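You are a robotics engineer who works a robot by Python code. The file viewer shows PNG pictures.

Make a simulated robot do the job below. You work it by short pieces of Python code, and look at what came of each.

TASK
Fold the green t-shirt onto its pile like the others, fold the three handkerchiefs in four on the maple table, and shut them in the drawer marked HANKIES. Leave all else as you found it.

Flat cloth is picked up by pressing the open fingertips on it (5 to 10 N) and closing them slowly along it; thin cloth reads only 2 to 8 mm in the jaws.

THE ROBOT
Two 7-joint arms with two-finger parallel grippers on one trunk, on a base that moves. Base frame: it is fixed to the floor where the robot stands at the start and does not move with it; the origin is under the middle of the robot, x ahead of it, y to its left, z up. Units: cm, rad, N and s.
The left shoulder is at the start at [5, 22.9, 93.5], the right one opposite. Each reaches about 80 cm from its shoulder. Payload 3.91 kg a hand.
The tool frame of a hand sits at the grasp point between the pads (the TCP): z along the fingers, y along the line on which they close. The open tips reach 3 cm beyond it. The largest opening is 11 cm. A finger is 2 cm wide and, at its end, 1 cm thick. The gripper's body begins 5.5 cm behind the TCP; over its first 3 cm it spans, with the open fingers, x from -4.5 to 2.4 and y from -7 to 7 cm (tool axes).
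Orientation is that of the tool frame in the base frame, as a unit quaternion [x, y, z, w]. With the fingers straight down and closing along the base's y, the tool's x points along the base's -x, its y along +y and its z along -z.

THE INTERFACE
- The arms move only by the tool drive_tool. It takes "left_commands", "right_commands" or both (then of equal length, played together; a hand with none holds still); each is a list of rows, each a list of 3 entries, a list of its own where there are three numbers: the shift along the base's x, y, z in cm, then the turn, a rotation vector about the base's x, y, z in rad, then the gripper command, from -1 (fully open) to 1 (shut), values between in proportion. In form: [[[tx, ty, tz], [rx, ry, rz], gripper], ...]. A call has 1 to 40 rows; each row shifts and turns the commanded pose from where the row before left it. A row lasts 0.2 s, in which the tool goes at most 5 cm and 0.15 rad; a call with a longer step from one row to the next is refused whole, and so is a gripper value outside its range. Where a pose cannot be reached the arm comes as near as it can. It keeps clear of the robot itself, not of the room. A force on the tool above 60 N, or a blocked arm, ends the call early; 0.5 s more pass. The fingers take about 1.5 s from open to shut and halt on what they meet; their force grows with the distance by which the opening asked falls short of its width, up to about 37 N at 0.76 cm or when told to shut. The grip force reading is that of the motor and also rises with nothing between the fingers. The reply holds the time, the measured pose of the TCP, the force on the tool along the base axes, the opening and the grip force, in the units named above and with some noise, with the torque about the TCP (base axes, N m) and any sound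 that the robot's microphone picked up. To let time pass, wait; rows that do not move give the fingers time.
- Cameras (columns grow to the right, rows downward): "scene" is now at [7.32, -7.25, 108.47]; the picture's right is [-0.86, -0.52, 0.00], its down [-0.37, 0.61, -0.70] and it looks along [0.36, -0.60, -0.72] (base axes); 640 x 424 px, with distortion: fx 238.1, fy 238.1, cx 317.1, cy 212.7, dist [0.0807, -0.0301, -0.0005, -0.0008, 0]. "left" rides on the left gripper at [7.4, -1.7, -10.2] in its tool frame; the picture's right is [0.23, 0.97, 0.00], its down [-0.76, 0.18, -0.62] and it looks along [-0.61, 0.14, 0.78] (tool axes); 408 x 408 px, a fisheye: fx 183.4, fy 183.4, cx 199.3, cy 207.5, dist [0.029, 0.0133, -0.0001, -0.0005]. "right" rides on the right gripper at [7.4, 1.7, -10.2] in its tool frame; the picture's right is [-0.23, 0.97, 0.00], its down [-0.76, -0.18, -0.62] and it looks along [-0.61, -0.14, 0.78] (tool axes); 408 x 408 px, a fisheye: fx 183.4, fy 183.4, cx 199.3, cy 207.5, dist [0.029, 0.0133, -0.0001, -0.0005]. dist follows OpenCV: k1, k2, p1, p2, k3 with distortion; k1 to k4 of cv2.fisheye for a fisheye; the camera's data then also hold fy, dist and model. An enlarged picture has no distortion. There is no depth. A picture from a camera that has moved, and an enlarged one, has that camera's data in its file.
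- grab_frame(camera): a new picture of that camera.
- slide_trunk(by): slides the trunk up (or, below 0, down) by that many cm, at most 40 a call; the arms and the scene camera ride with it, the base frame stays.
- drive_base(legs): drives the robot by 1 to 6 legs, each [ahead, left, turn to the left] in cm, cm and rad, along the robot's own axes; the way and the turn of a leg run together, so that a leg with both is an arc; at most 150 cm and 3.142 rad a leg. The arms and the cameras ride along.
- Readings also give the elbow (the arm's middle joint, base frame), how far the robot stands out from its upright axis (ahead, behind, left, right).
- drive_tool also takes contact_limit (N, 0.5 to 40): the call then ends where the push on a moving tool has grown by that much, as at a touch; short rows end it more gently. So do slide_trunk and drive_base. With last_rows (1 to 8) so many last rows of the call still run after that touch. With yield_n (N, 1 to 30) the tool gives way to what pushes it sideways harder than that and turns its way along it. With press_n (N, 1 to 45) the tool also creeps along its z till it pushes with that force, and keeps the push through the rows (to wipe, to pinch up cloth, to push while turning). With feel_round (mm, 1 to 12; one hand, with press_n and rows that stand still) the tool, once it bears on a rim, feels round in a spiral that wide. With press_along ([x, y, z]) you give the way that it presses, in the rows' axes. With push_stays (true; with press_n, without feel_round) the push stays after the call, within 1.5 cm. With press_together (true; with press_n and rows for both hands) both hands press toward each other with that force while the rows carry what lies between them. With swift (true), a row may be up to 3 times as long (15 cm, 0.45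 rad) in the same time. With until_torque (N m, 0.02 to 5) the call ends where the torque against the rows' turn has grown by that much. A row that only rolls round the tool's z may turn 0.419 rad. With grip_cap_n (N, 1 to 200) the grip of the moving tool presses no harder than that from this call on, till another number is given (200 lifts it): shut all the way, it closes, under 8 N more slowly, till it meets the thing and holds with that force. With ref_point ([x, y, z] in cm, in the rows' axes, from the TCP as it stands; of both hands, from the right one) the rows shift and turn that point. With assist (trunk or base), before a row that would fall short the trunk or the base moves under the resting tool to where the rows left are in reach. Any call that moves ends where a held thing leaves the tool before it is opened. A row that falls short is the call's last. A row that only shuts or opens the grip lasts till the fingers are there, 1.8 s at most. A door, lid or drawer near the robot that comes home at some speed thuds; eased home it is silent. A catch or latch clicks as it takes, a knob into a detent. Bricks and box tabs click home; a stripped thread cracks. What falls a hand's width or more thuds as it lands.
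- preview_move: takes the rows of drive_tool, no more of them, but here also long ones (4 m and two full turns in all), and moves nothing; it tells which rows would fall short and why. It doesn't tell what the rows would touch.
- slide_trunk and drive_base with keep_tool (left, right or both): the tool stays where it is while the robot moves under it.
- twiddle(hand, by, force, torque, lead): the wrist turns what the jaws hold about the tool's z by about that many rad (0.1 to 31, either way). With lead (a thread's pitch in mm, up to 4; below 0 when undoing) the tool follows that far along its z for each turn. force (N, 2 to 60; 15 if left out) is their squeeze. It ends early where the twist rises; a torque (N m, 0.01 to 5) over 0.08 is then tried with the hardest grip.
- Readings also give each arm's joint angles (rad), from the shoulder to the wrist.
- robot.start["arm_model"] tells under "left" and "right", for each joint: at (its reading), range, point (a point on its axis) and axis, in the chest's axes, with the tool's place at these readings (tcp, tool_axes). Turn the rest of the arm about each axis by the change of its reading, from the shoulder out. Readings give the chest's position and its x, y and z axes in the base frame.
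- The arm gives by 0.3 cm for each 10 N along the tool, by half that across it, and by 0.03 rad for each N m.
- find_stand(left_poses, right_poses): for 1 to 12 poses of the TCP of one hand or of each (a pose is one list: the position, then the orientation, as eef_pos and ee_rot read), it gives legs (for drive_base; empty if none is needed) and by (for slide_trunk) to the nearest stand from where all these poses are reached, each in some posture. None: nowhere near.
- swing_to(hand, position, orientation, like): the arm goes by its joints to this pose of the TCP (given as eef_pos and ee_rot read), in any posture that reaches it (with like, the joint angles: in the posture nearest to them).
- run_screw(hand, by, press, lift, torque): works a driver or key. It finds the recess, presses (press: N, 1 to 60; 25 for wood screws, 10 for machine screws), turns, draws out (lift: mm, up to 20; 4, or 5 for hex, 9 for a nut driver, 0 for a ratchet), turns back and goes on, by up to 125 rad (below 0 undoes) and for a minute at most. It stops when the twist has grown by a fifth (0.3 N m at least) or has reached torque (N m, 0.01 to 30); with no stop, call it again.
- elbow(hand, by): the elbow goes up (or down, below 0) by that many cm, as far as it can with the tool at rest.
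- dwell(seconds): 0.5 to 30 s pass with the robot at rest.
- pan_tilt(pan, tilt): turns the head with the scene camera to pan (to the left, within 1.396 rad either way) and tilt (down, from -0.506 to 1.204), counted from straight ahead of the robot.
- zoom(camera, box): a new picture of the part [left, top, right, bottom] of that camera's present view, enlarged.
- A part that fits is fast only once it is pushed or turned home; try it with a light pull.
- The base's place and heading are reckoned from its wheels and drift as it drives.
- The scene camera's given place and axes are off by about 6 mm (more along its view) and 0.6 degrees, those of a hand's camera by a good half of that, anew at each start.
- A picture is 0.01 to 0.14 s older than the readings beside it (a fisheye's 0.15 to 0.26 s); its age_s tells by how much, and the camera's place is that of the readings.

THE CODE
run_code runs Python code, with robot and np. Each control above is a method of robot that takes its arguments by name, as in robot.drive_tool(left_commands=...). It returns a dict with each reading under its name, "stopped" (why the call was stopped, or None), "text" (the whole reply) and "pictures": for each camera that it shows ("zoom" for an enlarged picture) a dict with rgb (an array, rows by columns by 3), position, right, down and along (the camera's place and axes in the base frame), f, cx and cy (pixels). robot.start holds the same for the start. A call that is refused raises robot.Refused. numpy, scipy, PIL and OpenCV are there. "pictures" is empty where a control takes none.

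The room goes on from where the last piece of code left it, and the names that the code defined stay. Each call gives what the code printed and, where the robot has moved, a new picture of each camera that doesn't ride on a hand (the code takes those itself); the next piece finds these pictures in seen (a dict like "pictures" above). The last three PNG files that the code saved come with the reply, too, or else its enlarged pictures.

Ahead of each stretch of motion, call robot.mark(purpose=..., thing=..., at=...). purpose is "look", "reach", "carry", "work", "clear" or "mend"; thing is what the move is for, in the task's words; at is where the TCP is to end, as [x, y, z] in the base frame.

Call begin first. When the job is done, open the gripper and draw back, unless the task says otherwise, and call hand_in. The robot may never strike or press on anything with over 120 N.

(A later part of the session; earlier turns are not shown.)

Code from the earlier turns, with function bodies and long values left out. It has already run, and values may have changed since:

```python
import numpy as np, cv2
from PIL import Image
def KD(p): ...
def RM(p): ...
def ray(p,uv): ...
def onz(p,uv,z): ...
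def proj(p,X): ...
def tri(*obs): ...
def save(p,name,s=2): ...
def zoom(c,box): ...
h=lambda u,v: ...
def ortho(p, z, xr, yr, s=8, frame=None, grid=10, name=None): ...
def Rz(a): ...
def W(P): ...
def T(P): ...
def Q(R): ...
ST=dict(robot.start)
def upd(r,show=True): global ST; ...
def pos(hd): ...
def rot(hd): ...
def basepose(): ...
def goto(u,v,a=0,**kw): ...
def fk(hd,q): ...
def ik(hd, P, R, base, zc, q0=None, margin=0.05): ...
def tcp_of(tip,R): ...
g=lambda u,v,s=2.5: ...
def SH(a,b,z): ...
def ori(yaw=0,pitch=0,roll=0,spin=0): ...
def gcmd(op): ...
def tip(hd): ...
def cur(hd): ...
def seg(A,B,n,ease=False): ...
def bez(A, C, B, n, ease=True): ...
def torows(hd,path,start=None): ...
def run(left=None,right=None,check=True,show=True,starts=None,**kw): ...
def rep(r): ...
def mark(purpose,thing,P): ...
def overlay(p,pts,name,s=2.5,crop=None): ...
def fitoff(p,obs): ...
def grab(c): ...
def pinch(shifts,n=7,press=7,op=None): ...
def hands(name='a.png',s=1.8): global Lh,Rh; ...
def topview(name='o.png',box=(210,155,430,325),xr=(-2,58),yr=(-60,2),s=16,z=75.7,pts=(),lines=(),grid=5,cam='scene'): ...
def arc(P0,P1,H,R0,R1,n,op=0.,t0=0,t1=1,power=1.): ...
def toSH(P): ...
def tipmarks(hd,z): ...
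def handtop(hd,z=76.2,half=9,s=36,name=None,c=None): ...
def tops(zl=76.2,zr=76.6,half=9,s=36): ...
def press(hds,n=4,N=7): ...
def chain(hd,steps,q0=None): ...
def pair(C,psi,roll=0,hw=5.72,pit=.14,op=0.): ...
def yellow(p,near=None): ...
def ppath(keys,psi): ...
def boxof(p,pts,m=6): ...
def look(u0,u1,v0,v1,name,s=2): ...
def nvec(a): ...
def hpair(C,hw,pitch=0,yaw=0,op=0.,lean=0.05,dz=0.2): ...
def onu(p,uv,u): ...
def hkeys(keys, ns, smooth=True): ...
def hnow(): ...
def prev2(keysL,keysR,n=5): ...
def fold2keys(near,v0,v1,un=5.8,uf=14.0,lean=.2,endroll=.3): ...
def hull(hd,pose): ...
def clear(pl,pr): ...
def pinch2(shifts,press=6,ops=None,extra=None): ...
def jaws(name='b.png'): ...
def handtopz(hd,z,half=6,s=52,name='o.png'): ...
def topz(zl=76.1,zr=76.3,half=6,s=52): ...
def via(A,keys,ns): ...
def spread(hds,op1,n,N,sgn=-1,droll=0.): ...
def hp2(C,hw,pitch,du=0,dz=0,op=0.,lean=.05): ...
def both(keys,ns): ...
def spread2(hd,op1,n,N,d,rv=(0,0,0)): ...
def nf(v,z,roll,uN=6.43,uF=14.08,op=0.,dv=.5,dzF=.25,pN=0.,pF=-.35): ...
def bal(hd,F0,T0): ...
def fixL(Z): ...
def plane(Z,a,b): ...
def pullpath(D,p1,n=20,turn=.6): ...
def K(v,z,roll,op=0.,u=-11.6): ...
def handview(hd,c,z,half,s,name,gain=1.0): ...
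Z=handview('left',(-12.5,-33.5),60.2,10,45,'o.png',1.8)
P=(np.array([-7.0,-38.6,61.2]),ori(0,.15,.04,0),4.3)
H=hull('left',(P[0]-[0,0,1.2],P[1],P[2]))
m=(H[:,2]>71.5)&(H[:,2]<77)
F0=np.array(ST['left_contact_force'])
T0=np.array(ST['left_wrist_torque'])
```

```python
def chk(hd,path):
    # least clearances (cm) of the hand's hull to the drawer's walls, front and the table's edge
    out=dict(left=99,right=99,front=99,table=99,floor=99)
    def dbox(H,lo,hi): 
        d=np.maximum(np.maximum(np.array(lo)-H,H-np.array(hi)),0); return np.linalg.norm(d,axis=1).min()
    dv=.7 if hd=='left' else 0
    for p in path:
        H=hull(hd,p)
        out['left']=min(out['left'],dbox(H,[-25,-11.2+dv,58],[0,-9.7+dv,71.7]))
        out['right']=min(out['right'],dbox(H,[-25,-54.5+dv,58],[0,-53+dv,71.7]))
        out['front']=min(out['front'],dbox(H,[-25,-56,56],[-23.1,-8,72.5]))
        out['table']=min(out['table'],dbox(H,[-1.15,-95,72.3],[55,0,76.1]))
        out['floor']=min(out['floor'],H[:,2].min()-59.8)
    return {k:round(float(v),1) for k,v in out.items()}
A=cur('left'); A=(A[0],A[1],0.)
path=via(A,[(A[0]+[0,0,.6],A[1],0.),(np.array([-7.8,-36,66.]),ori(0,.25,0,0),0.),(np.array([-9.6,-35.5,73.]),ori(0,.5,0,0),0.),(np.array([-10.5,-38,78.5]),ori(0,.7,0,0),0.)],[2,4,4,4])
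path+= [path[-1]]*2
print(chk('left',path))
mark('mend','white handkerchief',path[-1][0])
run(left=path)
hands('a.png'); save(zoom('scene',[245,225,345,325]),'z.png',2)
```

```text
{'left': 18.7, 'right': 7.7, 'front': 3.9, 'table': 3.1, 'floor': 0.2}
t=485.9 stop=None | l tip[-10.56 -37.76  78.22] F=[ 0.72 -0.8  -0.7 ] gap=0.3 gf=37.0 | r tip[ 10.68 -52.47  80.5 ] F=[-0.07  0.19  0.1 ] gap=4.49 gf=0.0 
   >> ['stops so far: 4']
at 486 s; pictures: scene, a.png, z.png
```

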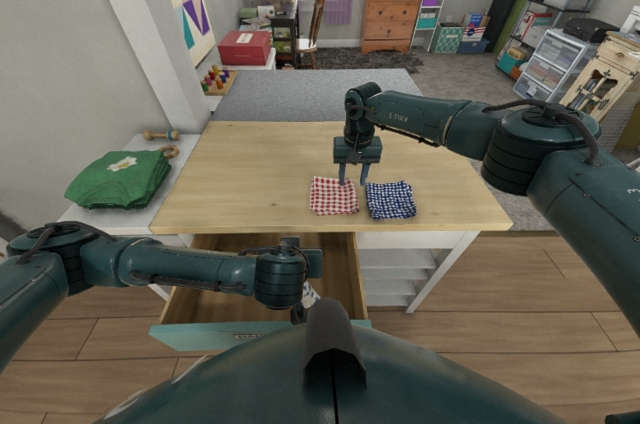

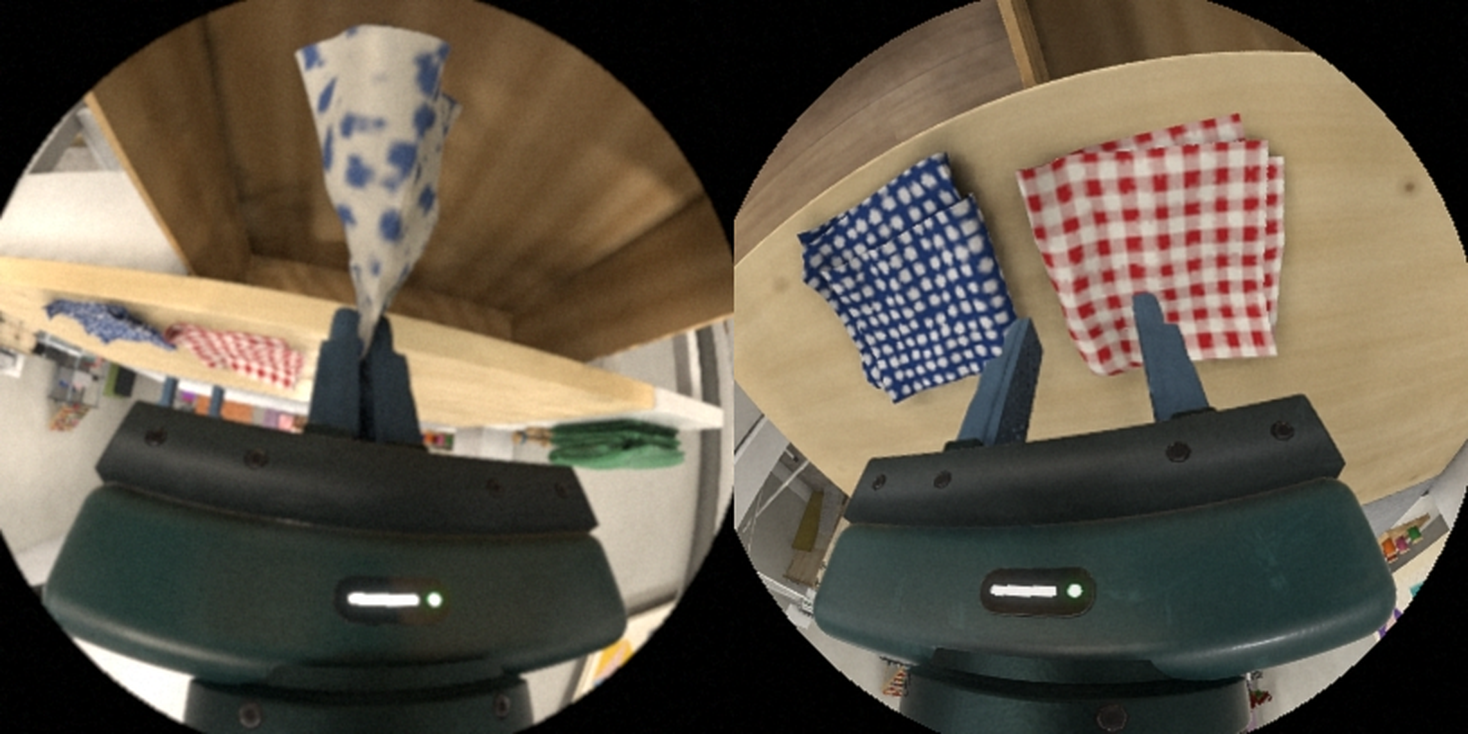

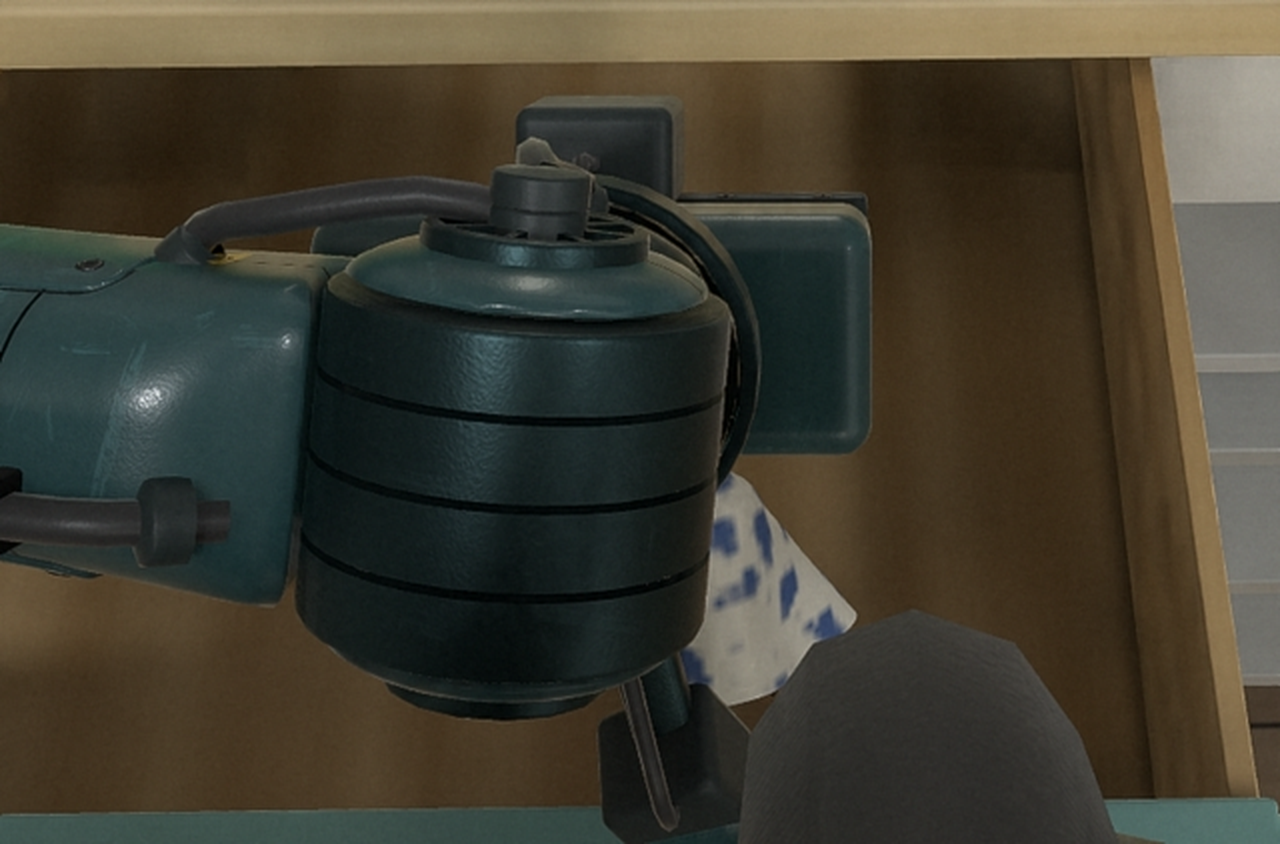

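```python
Z=zoom('left',[110,0,310,200]); Z['rgb']=np.clip(Z['rgb']*1.15,0,255).astype(np.uint8); save(Z,'z.png',2.4)
Lh=grab('left'); S=grab('scene')
print(Lh['position'],T(np.array(Lh['position'])))
Zs=zoom('scene',[245,225,345,325]); print(Zs['rgb'].shape)
print(tri([(Zs,(857/2,616/2)),(Lh,(297/1.8,50/1.8))]) if False else '')
```

```text
[  7.84 -46.16  83.6 ] [-24.61 -39.49  83.6 ]
(422, 640, 3)
at 487 s; pictures: z.png
```

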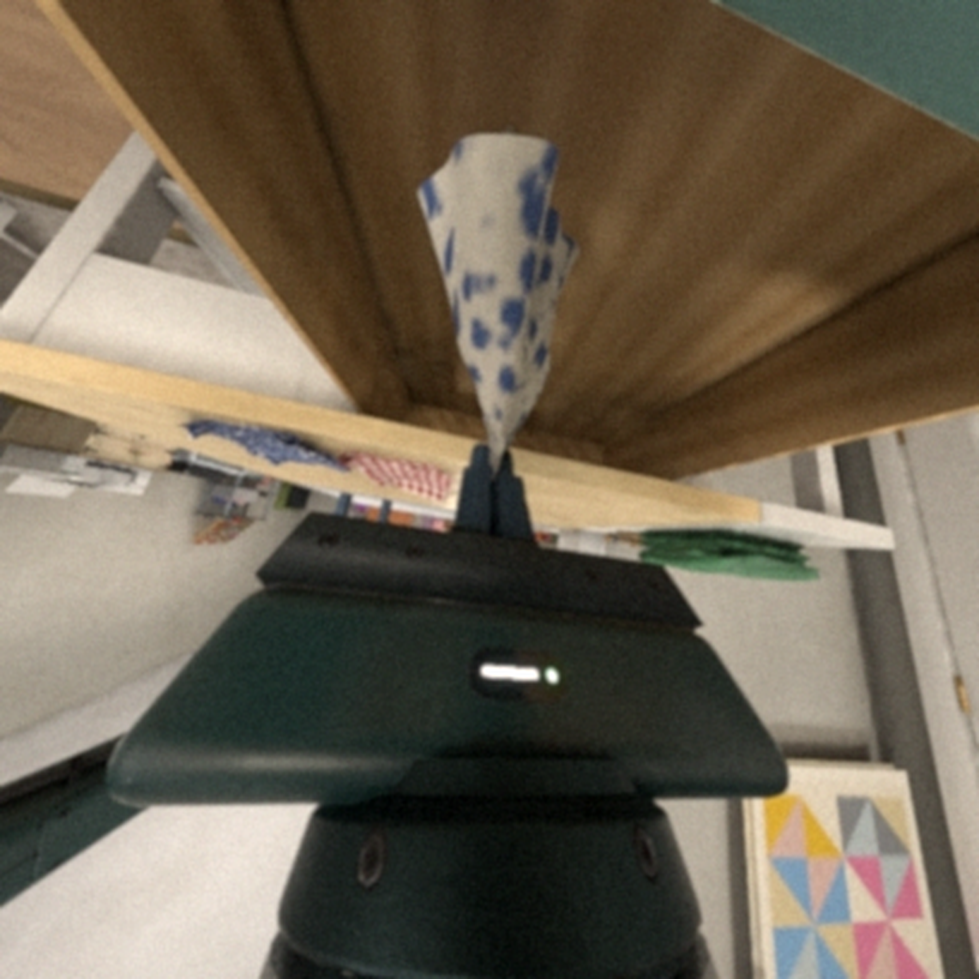

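```python
Lh=grab('left'); Z=zoom('left',[150,10,270,130]); Z['rgb']=np.clip(Z['rgb']*1.15,0,255).astype(np.uint8); save(Z,'z.png',2.2)
Zs=zoom('scene',[280,270,340,330]); save(Zs,'s.png',2)
save(Lh,'a.png',2.4)
```

```text
at 487 s; pictures: z.png, s.png, a.png
```

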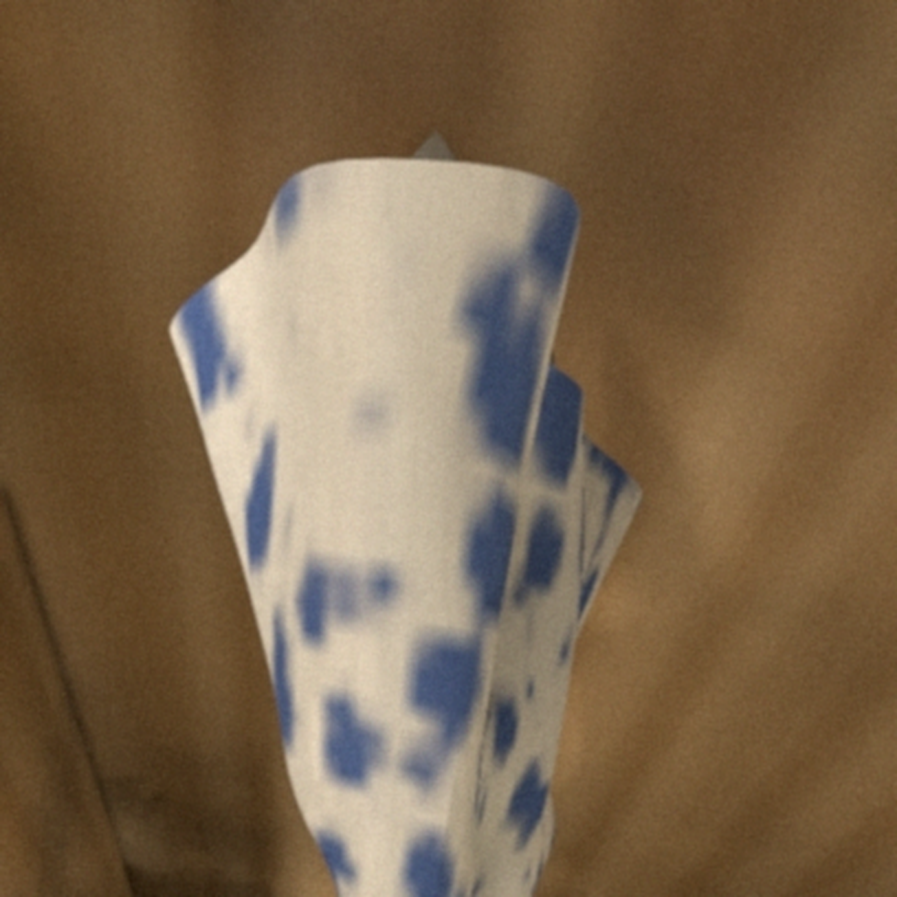

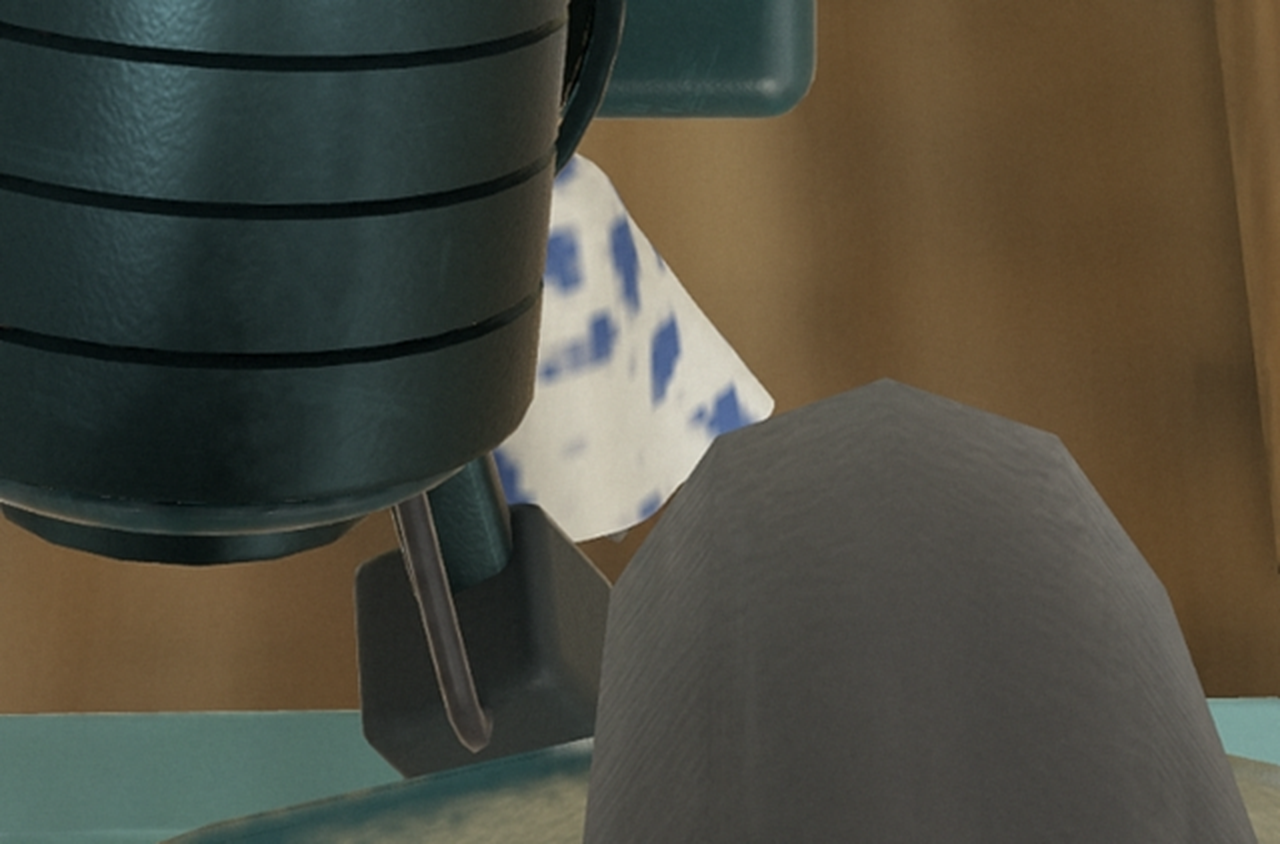

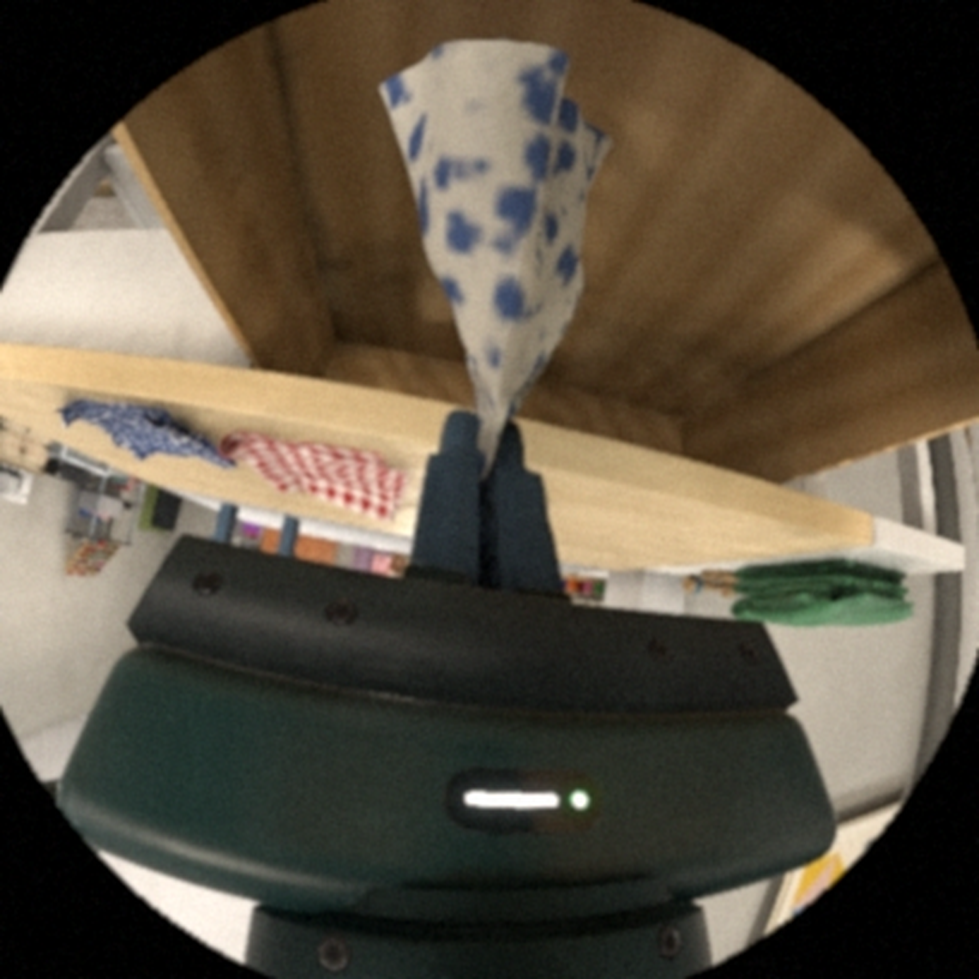

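```python
Zc=dict(Z); k=Zc['f']/183.4; Zc['cx']+=3*k; Zc['cy']+=2.5*k
for nm,a,b in [('corner',(774/2,404/2),(170/2.2,327/2.2)),('lowest',(620/2,540/2),(436/2.2,131/2.2)),('blue hem spot',(651/2,507/2),(288/2.2,205/2.2)),('faint spot',(574/2,446/2),(371/2.2,413/2.2)),('blob',(563/2,258/2),(350/2.2,745/2.2))]:
    X,e=tri((Zs,a),(Zc,b)); print(nm,np.round(T(X),1),e, 'from tip',np.round(T(X)-tip('left'),1))
# right-most point of the hand picture on assumed distances from the grip
o=np.array(Zc['position']); 
for nm,b in [('left pt',(641/2.2,490/2.2)),('hem left',(578/2.2,215/2.2)),('second',(582/2.2,390/2.2))]:
    d=ray(Zc,b)[0]
    print(nm,[ (np.round(T(o+d*s)-tip('left'),1).tolist(),round(float(np.linalg.norm(T(o+d*s)-tip('left'))),1)) for s in (14,17,20,23,26)])
```

```text
corner [-17.  -43.7  69.2] [0.29, 0.29] from tip [-6.5 -6.  -9.1]
lowest [-13.6 -40.8  53.3] [0.2, 0.2] from tip [ -3.1  -3.  -24.9]
blue hem spot [-19.  -41.8  70.1] [0.32, 0.32] from tip [-8.5 -4.  -8.1]
faint spot [-19.6 -40.5  74. ] [0.46, 0.46] from tip [-9.  -2.7 -4.2]
blob [-18.2 -40.3  76.8] [0.5, 0.5] from tip [-7.6 -2.5 -1.4]
left pt [([-7.6, 1.2, -6.7], 10.2), ([-6.2, 1.9, -9.2], 11.3), ([-4.8, 2.5, -11.8], 13.0), ([-3.4, 3.2, -14.4], 15.1), ([-2.0, 3.8, -17.0], 17.5)]
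hem left [([-9.1, -0.5, -7.7], 11.9), ([-8.0, -0.3, -10.5], 13.2), ([-7.0, -0.0, -13.2], 15.0), ([-5.9, 0.2, -16.0], 17.1), ([-4.8, 0.5, -18.8], 19.5)]
second [([-8.0, 0.1, -7.1], 10.7), ([-6.8, 0.5, -9.8], 11.9), ([-5.5, 0.9, -12.5], 13.7), ([-4.2, 1.3, -15.2], 15.8), ([-2.9, 1.6, -17.9], 18.2)]
at 487 s; pictures: none, as the robot has not moved
```

```python
def KK(u,v,z,yaw,pitch,roll,op=0.): return (np.array([u,v,z]),ori(yaw,pitch,roll,0),op)
k1=KK(-10.2,-45.5,77.6,0,.85,0); k2=KK(-10,-43,74,0,.8,-.1); k3=KK(-10,-36.5,71.6,.2,.6,-.25); k4=KK(-10,-31,68,.45,.35,-.35)
k5=KK(-10,-26.5,64,.7,.12,-.38); k6=KK(-10,-23.7,61.7,.78,.05,-.38)
A=cur('left'); A=(A[0],A[1],0.)
full=via(A,[k1,k1,k2,k3,k4,k5,k6],[5,2,4,6,6,5,4])
for i in range(0,len(full),3): print(i,np.round(full[i][0],1),chk('left',[full[i]]))
print(chk('left',full))
print(robot.preview_move(left_commands=torows('left',full))['text'])
```

```text
0 [-10.5 -39.3  78.1] {'left': 24.5, 'right': 12.5, 'front': 8.4, 'table': 9.0, 'floor': 17.6}
3 [-10.3 -44.   77.7] {'left': 28.3, 'right': 8.7, 'front': 6.6, 'table': 8.8, 'floor': 17.2}
6 [-10.2 -45.3  77.4] {'left': 29.4, 'right': 7.3, 'front': 5.8, 'table': 8.6, 'floor': 16.8}
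9 [-10.  -43.6  74.9] {'left': 26.4, 'right': 7.6, 'front': 3.8, 'table': 8.2, 'floor': 14.3}
12 [-10.  -40.8  73.2] {'left': 23.2, 'right': 8.6, 'front': 3.2, 'table': 8.1, 'floor': 12.6}
15 [-10.  -37.6  72. ] {'left': 19.9, 'right': 10.9, 'front': 3.3, 'table': 8.0, 'floor': 11.4}
18 [-10.  -34.7  70.4] {'left': 16.5, 'right': 13.1, 'front': 3.2, 'table': 8.0, 'floor': 9.9}
21 [-10.  -31.9  68.6] {'left': 13.1, 'right': 15.4, 'front': 3.0, 'table': 8.3, 'floor': 8.1}
24 [-10.  -29.2  66.4] {'left': 10.0, 'right': 17.9, 'front': 2.4, 'table': 7.3, 'floor': 6.0}
27 [-10.  -26.6  64.1] {'left': 6.8, 'right': 19.8, 'front': 2.3, 'table': 5.7, 'floor': 3.8}
30 [-10.  -24.4  62.3] {'left': 4.3, 'right': 21.7, 'front': 2.3, 'table': 5.2, 'floor': 2.0}
{'left': 3.5, 'right': 7.3, 'front': 2.1, 'table': 5.0, 'floor': 1.5}
every row is in reach
at 487 s; pictures: scene
```

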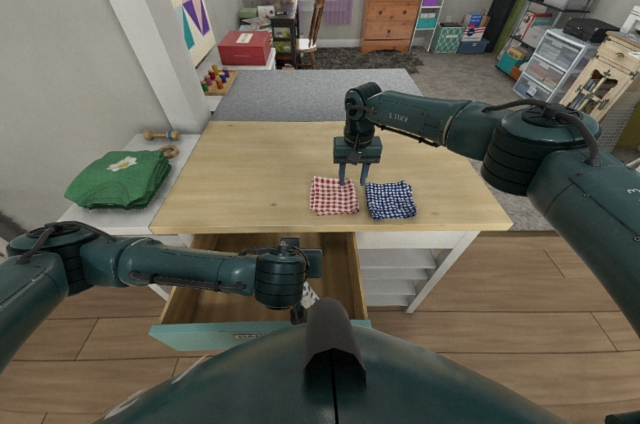

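```python
k3=KK(-9.6,-36.5,71.6,.2,.6,-.25); k4=KK(-9.3,-31,68,.45,.35,-.35)
k5=KK(-9.2,-26.5,64,.7,.12,-.38); k6=KK(-9.2,-23.7,61.7,.78,.05,-.38)
path=via(A,[k1,k1,k2,k3,k4],[5,2,4,6,6]); print(chk('left',path))
mark('mend','white handkerchief',k6[0])
run(left=path)
Lh=grab('left'); save(Lh,'a.png',2.4); save(zoom('scene',[245,245,345,335]),'z.png',2)
```

```text
{'left': 12.0, 'right': 7.3, 'front': 2.9, 'table': 7.4, 'floor': 7.5}
t=492.3 stop=None | l tip[ -9.32 -30.99  68.05] F=[ 0.59 -0.74 -0.5 ] gap=0.3 gf=36.6 | r tip[ 10.7  -52.47  80.51] F=[-0.04  0.41  0.1 ] gap=4.49 gf=0.0 
   >> ['stops so far: 4']
at 493 s; pictures: scene, a.png, z.png
```

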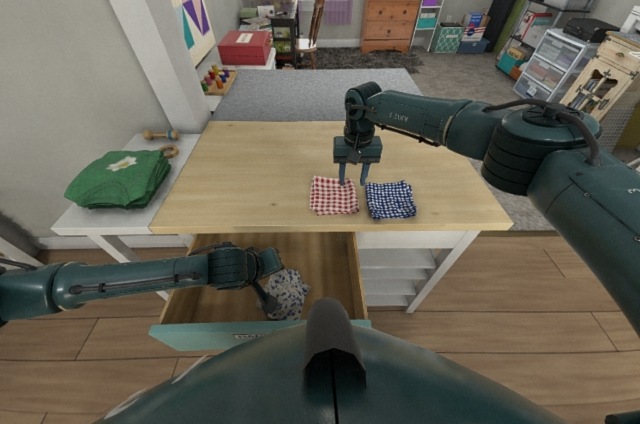

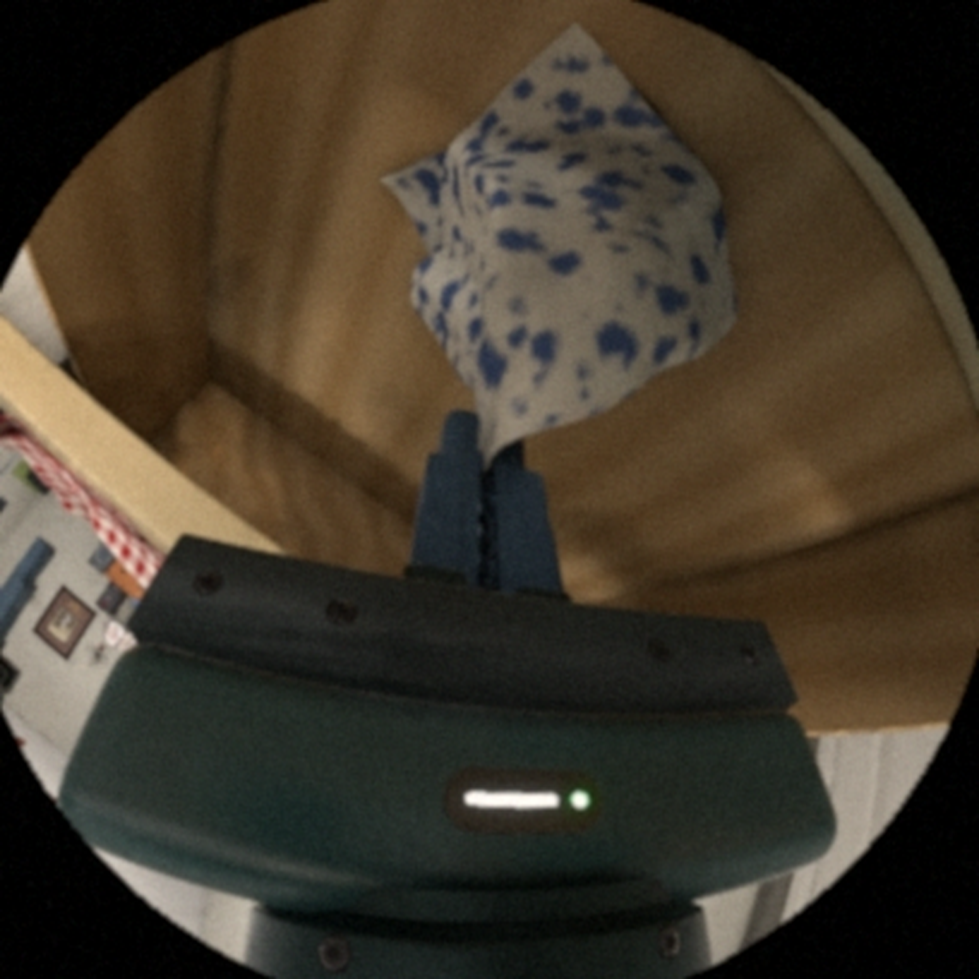

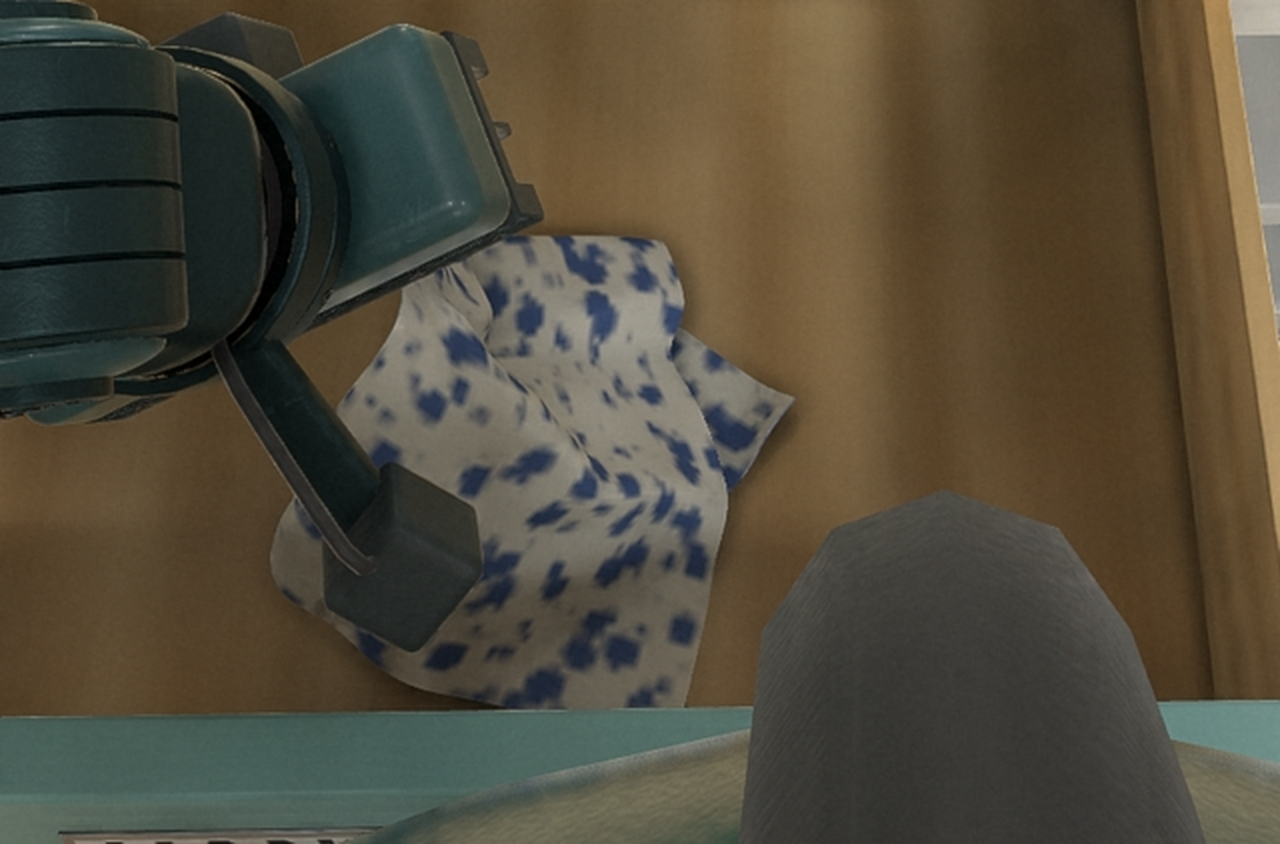

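```python
k5=KK(-9.2,-26.8,64.3,.38,.18,-.38); k6=KK(-9.2,-23.9,61.7,.3,.08,-.38)
A=cur('left'); A=(A[0],A[1],0.)
path=via(A,[k5,k6],[5,4]); print(chk('left',path))
run(left=path)
Lh=grab('left'); save(Lh,'a.png',2.4)
Z=topview('o.png',box=(235,255,335,335),xr=(-26,0),yr=(-50,-12),s=28,z=60,grid=5)
Z=handview('left',(-13,-30),60.2,11,42,'z.png',1.4)
```

```text
{'left': 1.8, 'right': 17.1, 'front': 1.9, 'table': 4.7, 'floor': 1.5}
t=494.9 stop=None | l tip[ -9.23 -23.83  61.63] F=[ 0.52 -0.55  0.  ] gap=0.3 gf=36.8 | r tip[ 10.68 -52.47  80.51] F=[-0.08  0.5   0.1 ] gap=4.49 gf=0.1 
   >> ['stops so far: 4']
at 495 s; pictures: scene, a.png, o.png, z.png
```

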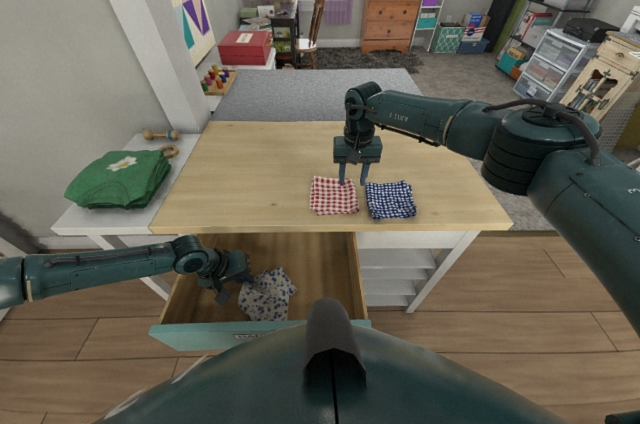

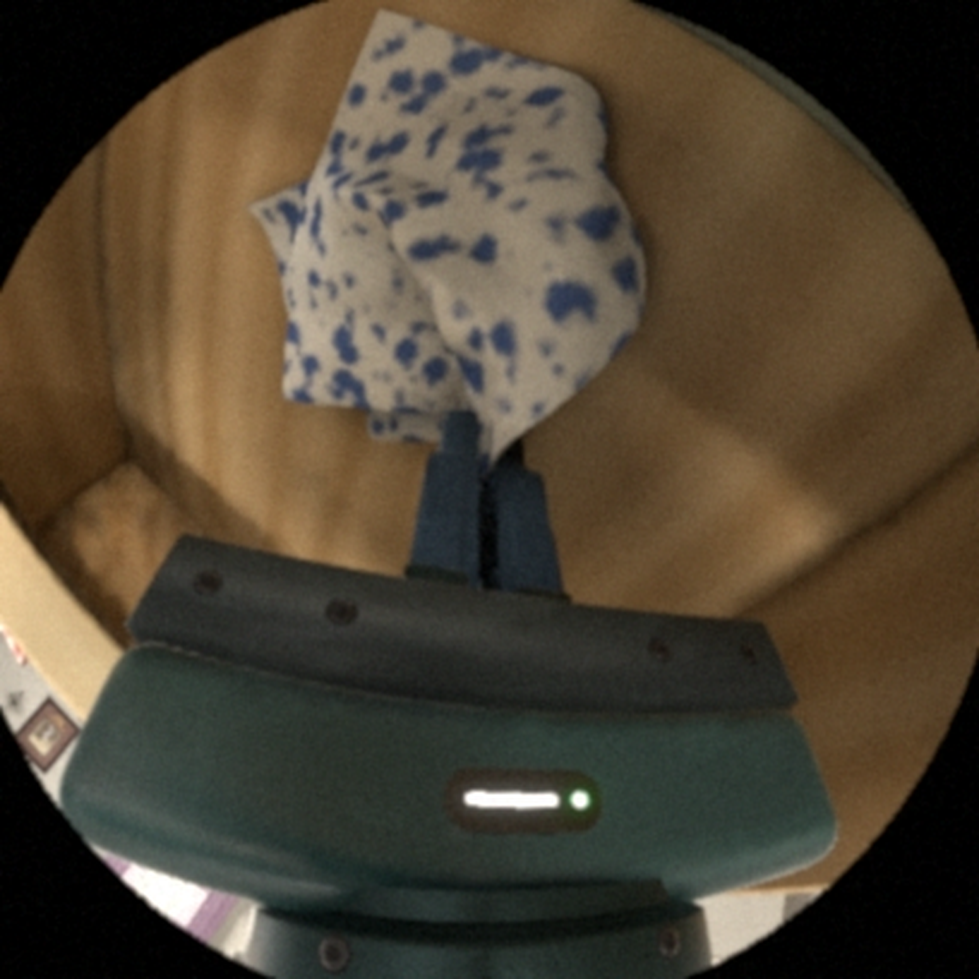

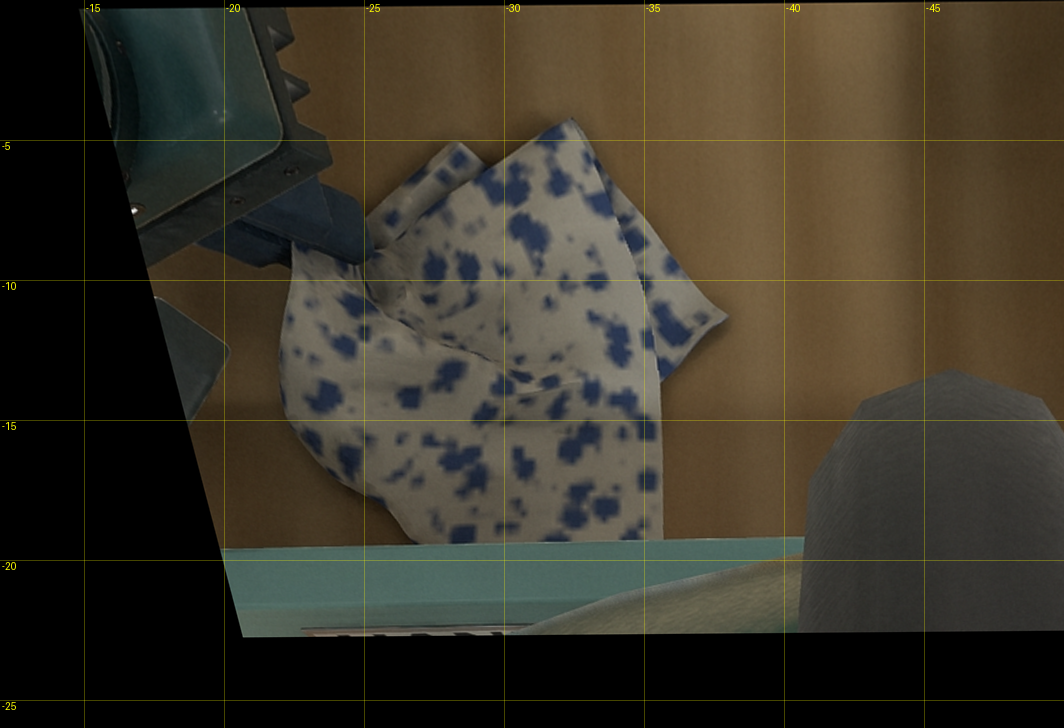

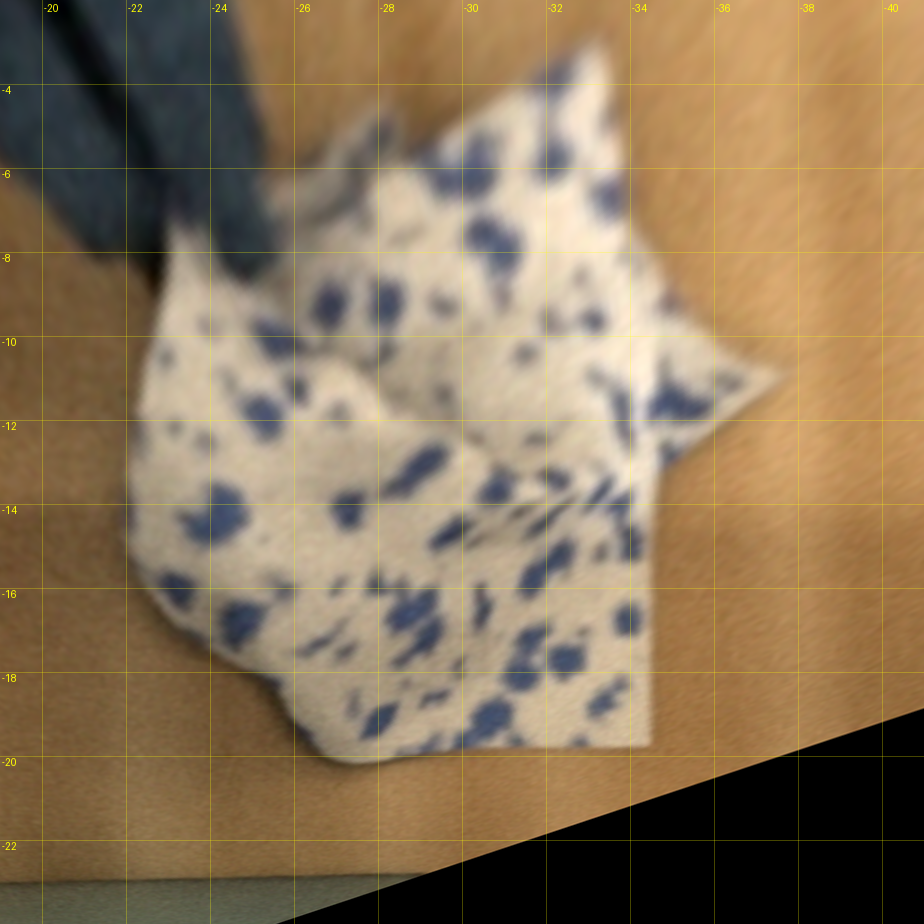

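```python
A=cur('left'); A=(A[0],A[1],0.)
r1=KK(-9.0,-23.7,63.2,.28,.06,-.3,3.0); r2=KK(-11,-26,67.5,.15,-.1,-.12,3.5); r3=KK(-17,-32.5,66,0,-.33,0,3.5); C1=KK(-18.4,-33.65,62.5,0,-.35,0,3.5)
path=via(A,[(A[0]+[0,0,.2],A[1],1.5),r1,r2,r3,C1],[2,2,3,4,3]); print(chk('left',path), chk('left',[KK(-18.4,-33.65,59.8,0,-.35,0,3.5)]))
print(robot.preview_move(left_commands=torows('left',path+[KK(-18.4,-33.65,60,0,-.35,0,3.5)]))['text'])
for sp in (0,.3,.55,.8,1.2,1.57):
    B=KK(-11,-37,66,sp,0,0,3.5); p=via(cur('right'),[KK(-8,-42,81,sp/2,0,0,3.5),B,KK(-11,-37,60,sp,0,0,3.5)],[8,8,2])
    print(sp,robot.preview_move(right_commands=torows('right',p))['text'][:200])
print(ST['right_joints'] if 'right_joints' in ST else [k for k in ST])
```

```text
{'left': 1.7, 'right': 11.6, 'front': 2.5, 'table': 4.0, 'floor': 1.3} {'left': 16.1, 'right': 11.6, 'front': 2.1, 'table': 5.7, 'floor': -0.3}
every row is in reach
0 every row is in reach
0.3 every row is in reach
0.55 every row is in reach
0.8 every row is in reach
1.2 every row is in reach
1.57 right hand would fall short: row 14, 15, 16, 17, 18 (row 14: joint 7 at its end (1 is at the shoulder); short by 0.4 cm and 0.017 rad; another posture of the arm reaches the last pose; with assist the
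['stopped', 'text', 'time', 'left_eef_pos', 'left_ee_rot', 'left_contact_force', 'left_wrist_torque', 'left_finger_gap', 'left_grip_force', 'left_joint angles', 'left_elbow', 'right_eef_pos', 'right_ee_rot', 'right_contact_force', 'right_wrist_torque', 'right_finger_gap', 'right_grip_force', 'right_joint angles', 'right_elbow', 'trunk travel left (down, up)', 'robot x, y, heading', 'stands out', 'chest position', 'chest axes', 'head pan, tilt', 'pictures', 'arm_model', "left joints allow a turn about the tool's z of", 'stops so far', 'stopped in leg 1', "right joints allow a turn about the tool's z of", 'left_mean force', 'right_mean force']
at 495 s; pictures: scene
```

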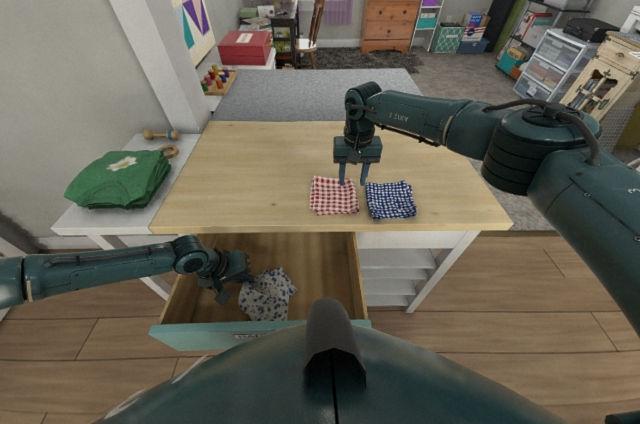

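```python
mark('mend','white handkerchief',C1[0])
run(left=path)
Z=handview('left',(-13,-30),59.9,11,42,'z.png',1.3); save(grab('left'),'a.png',2.2)
```

```text
t=498.1 stop=None | l tip[-18.35 -33.75  62.5 ] F=[ 0.33 -0.62 -0.4 ] gap=3.33 gf=0.0 | r tip[ 10.69 -52.46  80.51] F=[0.05 0.44 0.  ] gap=4.49 gf=0.0 
   >> ['stops so far: 4']
at 498 s; pictures: scene, z.png, a.png
```

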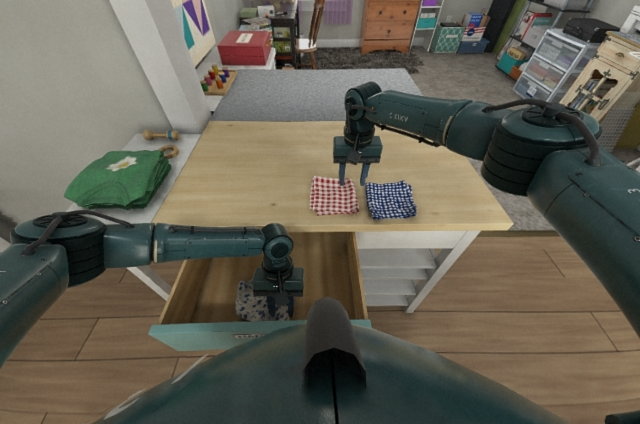

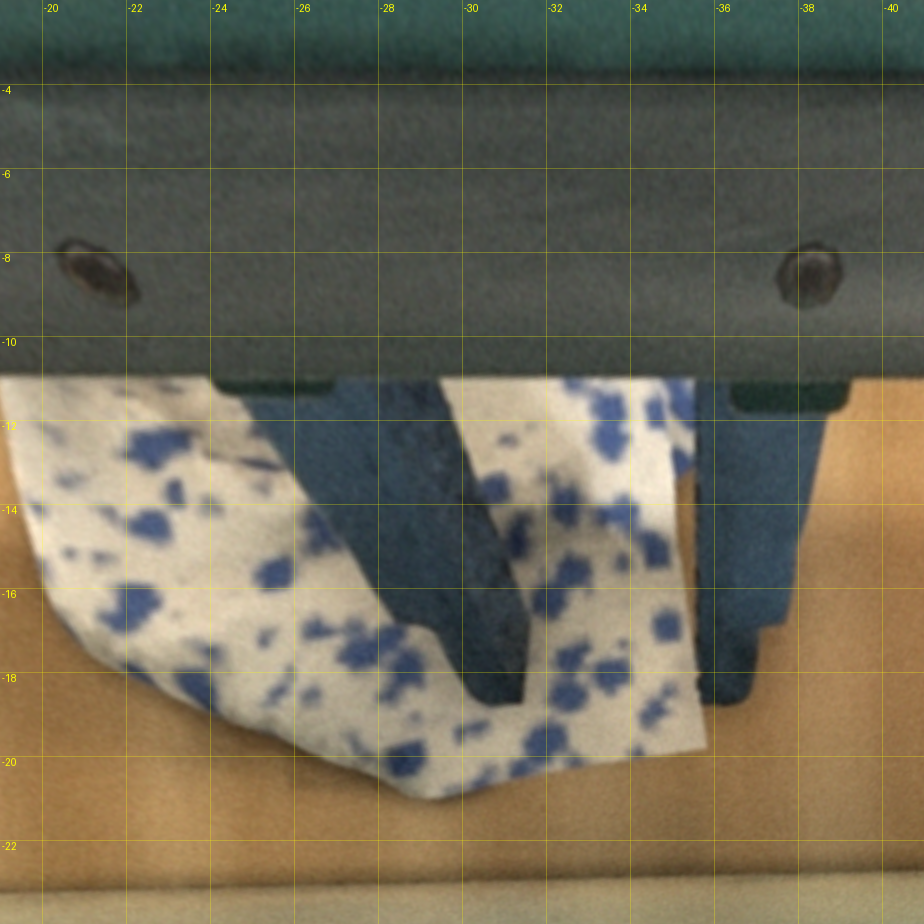

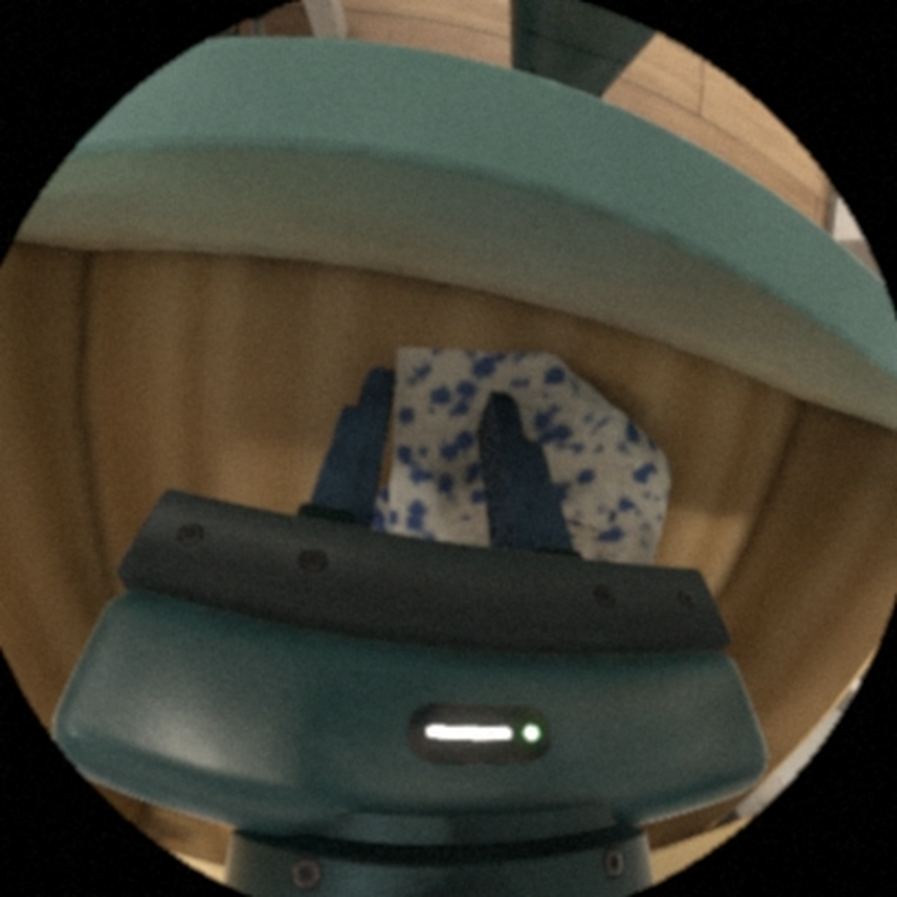

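```python
P=KK(-18.5,-34.65,60.75,0,-.35,.015,3.8)
run(left=seg(cur('left'),P,3,True)+[P,P],show=False)
F0=np.array(ST['left_contact_force']);T0=np.array(ST['left_wrist_torque'])
press(['left'],6,7); print(tip('left'),bal('left',F0,T0))
Image.fromarray(handtopz('left',59.9,6,55)).save('o.png')
```

```text
t=500.6 stop=None | l tip[-18.48 -34.63  60.06] F=[-1.09  0.35  8.4 ] gap=3.73 gf=0.5 | r tip[ 10.66 -52.47  80.52] F=[0.05 0.44 0.1 ] gap=4.49 gf=0.1 
   >> ['stops so far: 4']
[-18.48 -34.63  60.06] (8.6, array([1.23, 2.07]))
at 501 s; pictures: scene, o.png
```

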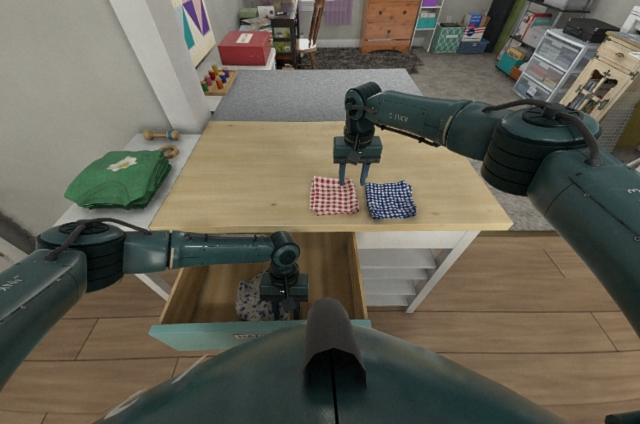

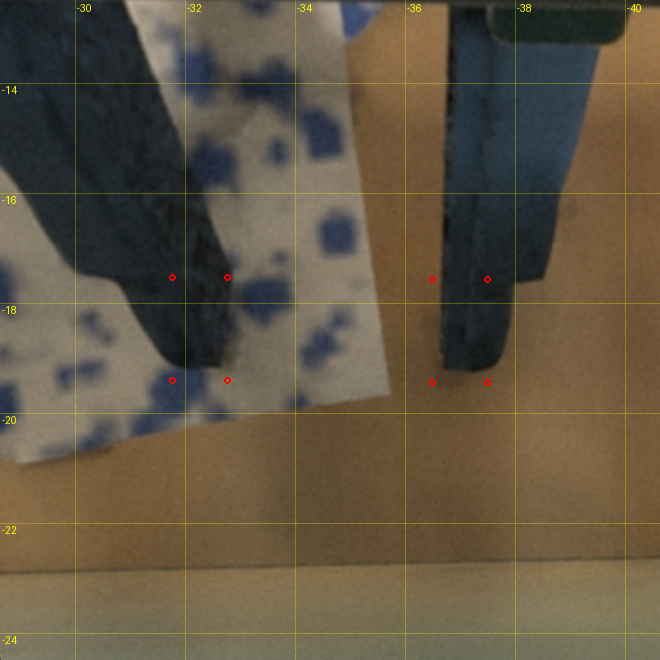

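```python
spread(['left'],3.8,2,7,droll=.03); print(bal('left',F0,T0))
b=bal('left',F0,T0)
if b[1][1]>1.0: spread(['left'],3.8,2,7,droll=.02); print(bal('left',F0,T0))
pinch({'left':(0,1.8,0)},7,7); print(tip('left'),bal('left',F0,T0))
save(zoom('left',[140,110,270,240]),'z.png',2)
```

```text
t=501.3 stop=None | l tip[-18.49 -34.63  60.05] F=[-1.2  -0.22  8.7 ] gap=3.7 gf=0.1 | r tip[ 10.66 -52.47  80.53] F=[-0.08  0.5   0.2 ] gap=4.49 gf=0.1 
   >> ['stops so far: 4']
(8.9, array([ 1.08, -1.64]))
t=503.3 stop=None | l tip[-18.41 -32.92  60.07] F=[ 0.64 -2.32  7.1 ] gap=0.46 gf=4.0 | r tip[ 10.67 -52.48  80.53] F=[-0.1   0.28  0.1 ] gap=4.49 gf=0.0 
   >> ['stops so far: 4']
[-18.41 -32.92  60.07] (7.3, array([0.92, 0.48]))
at 503 s; pictures: scene, z.png
```

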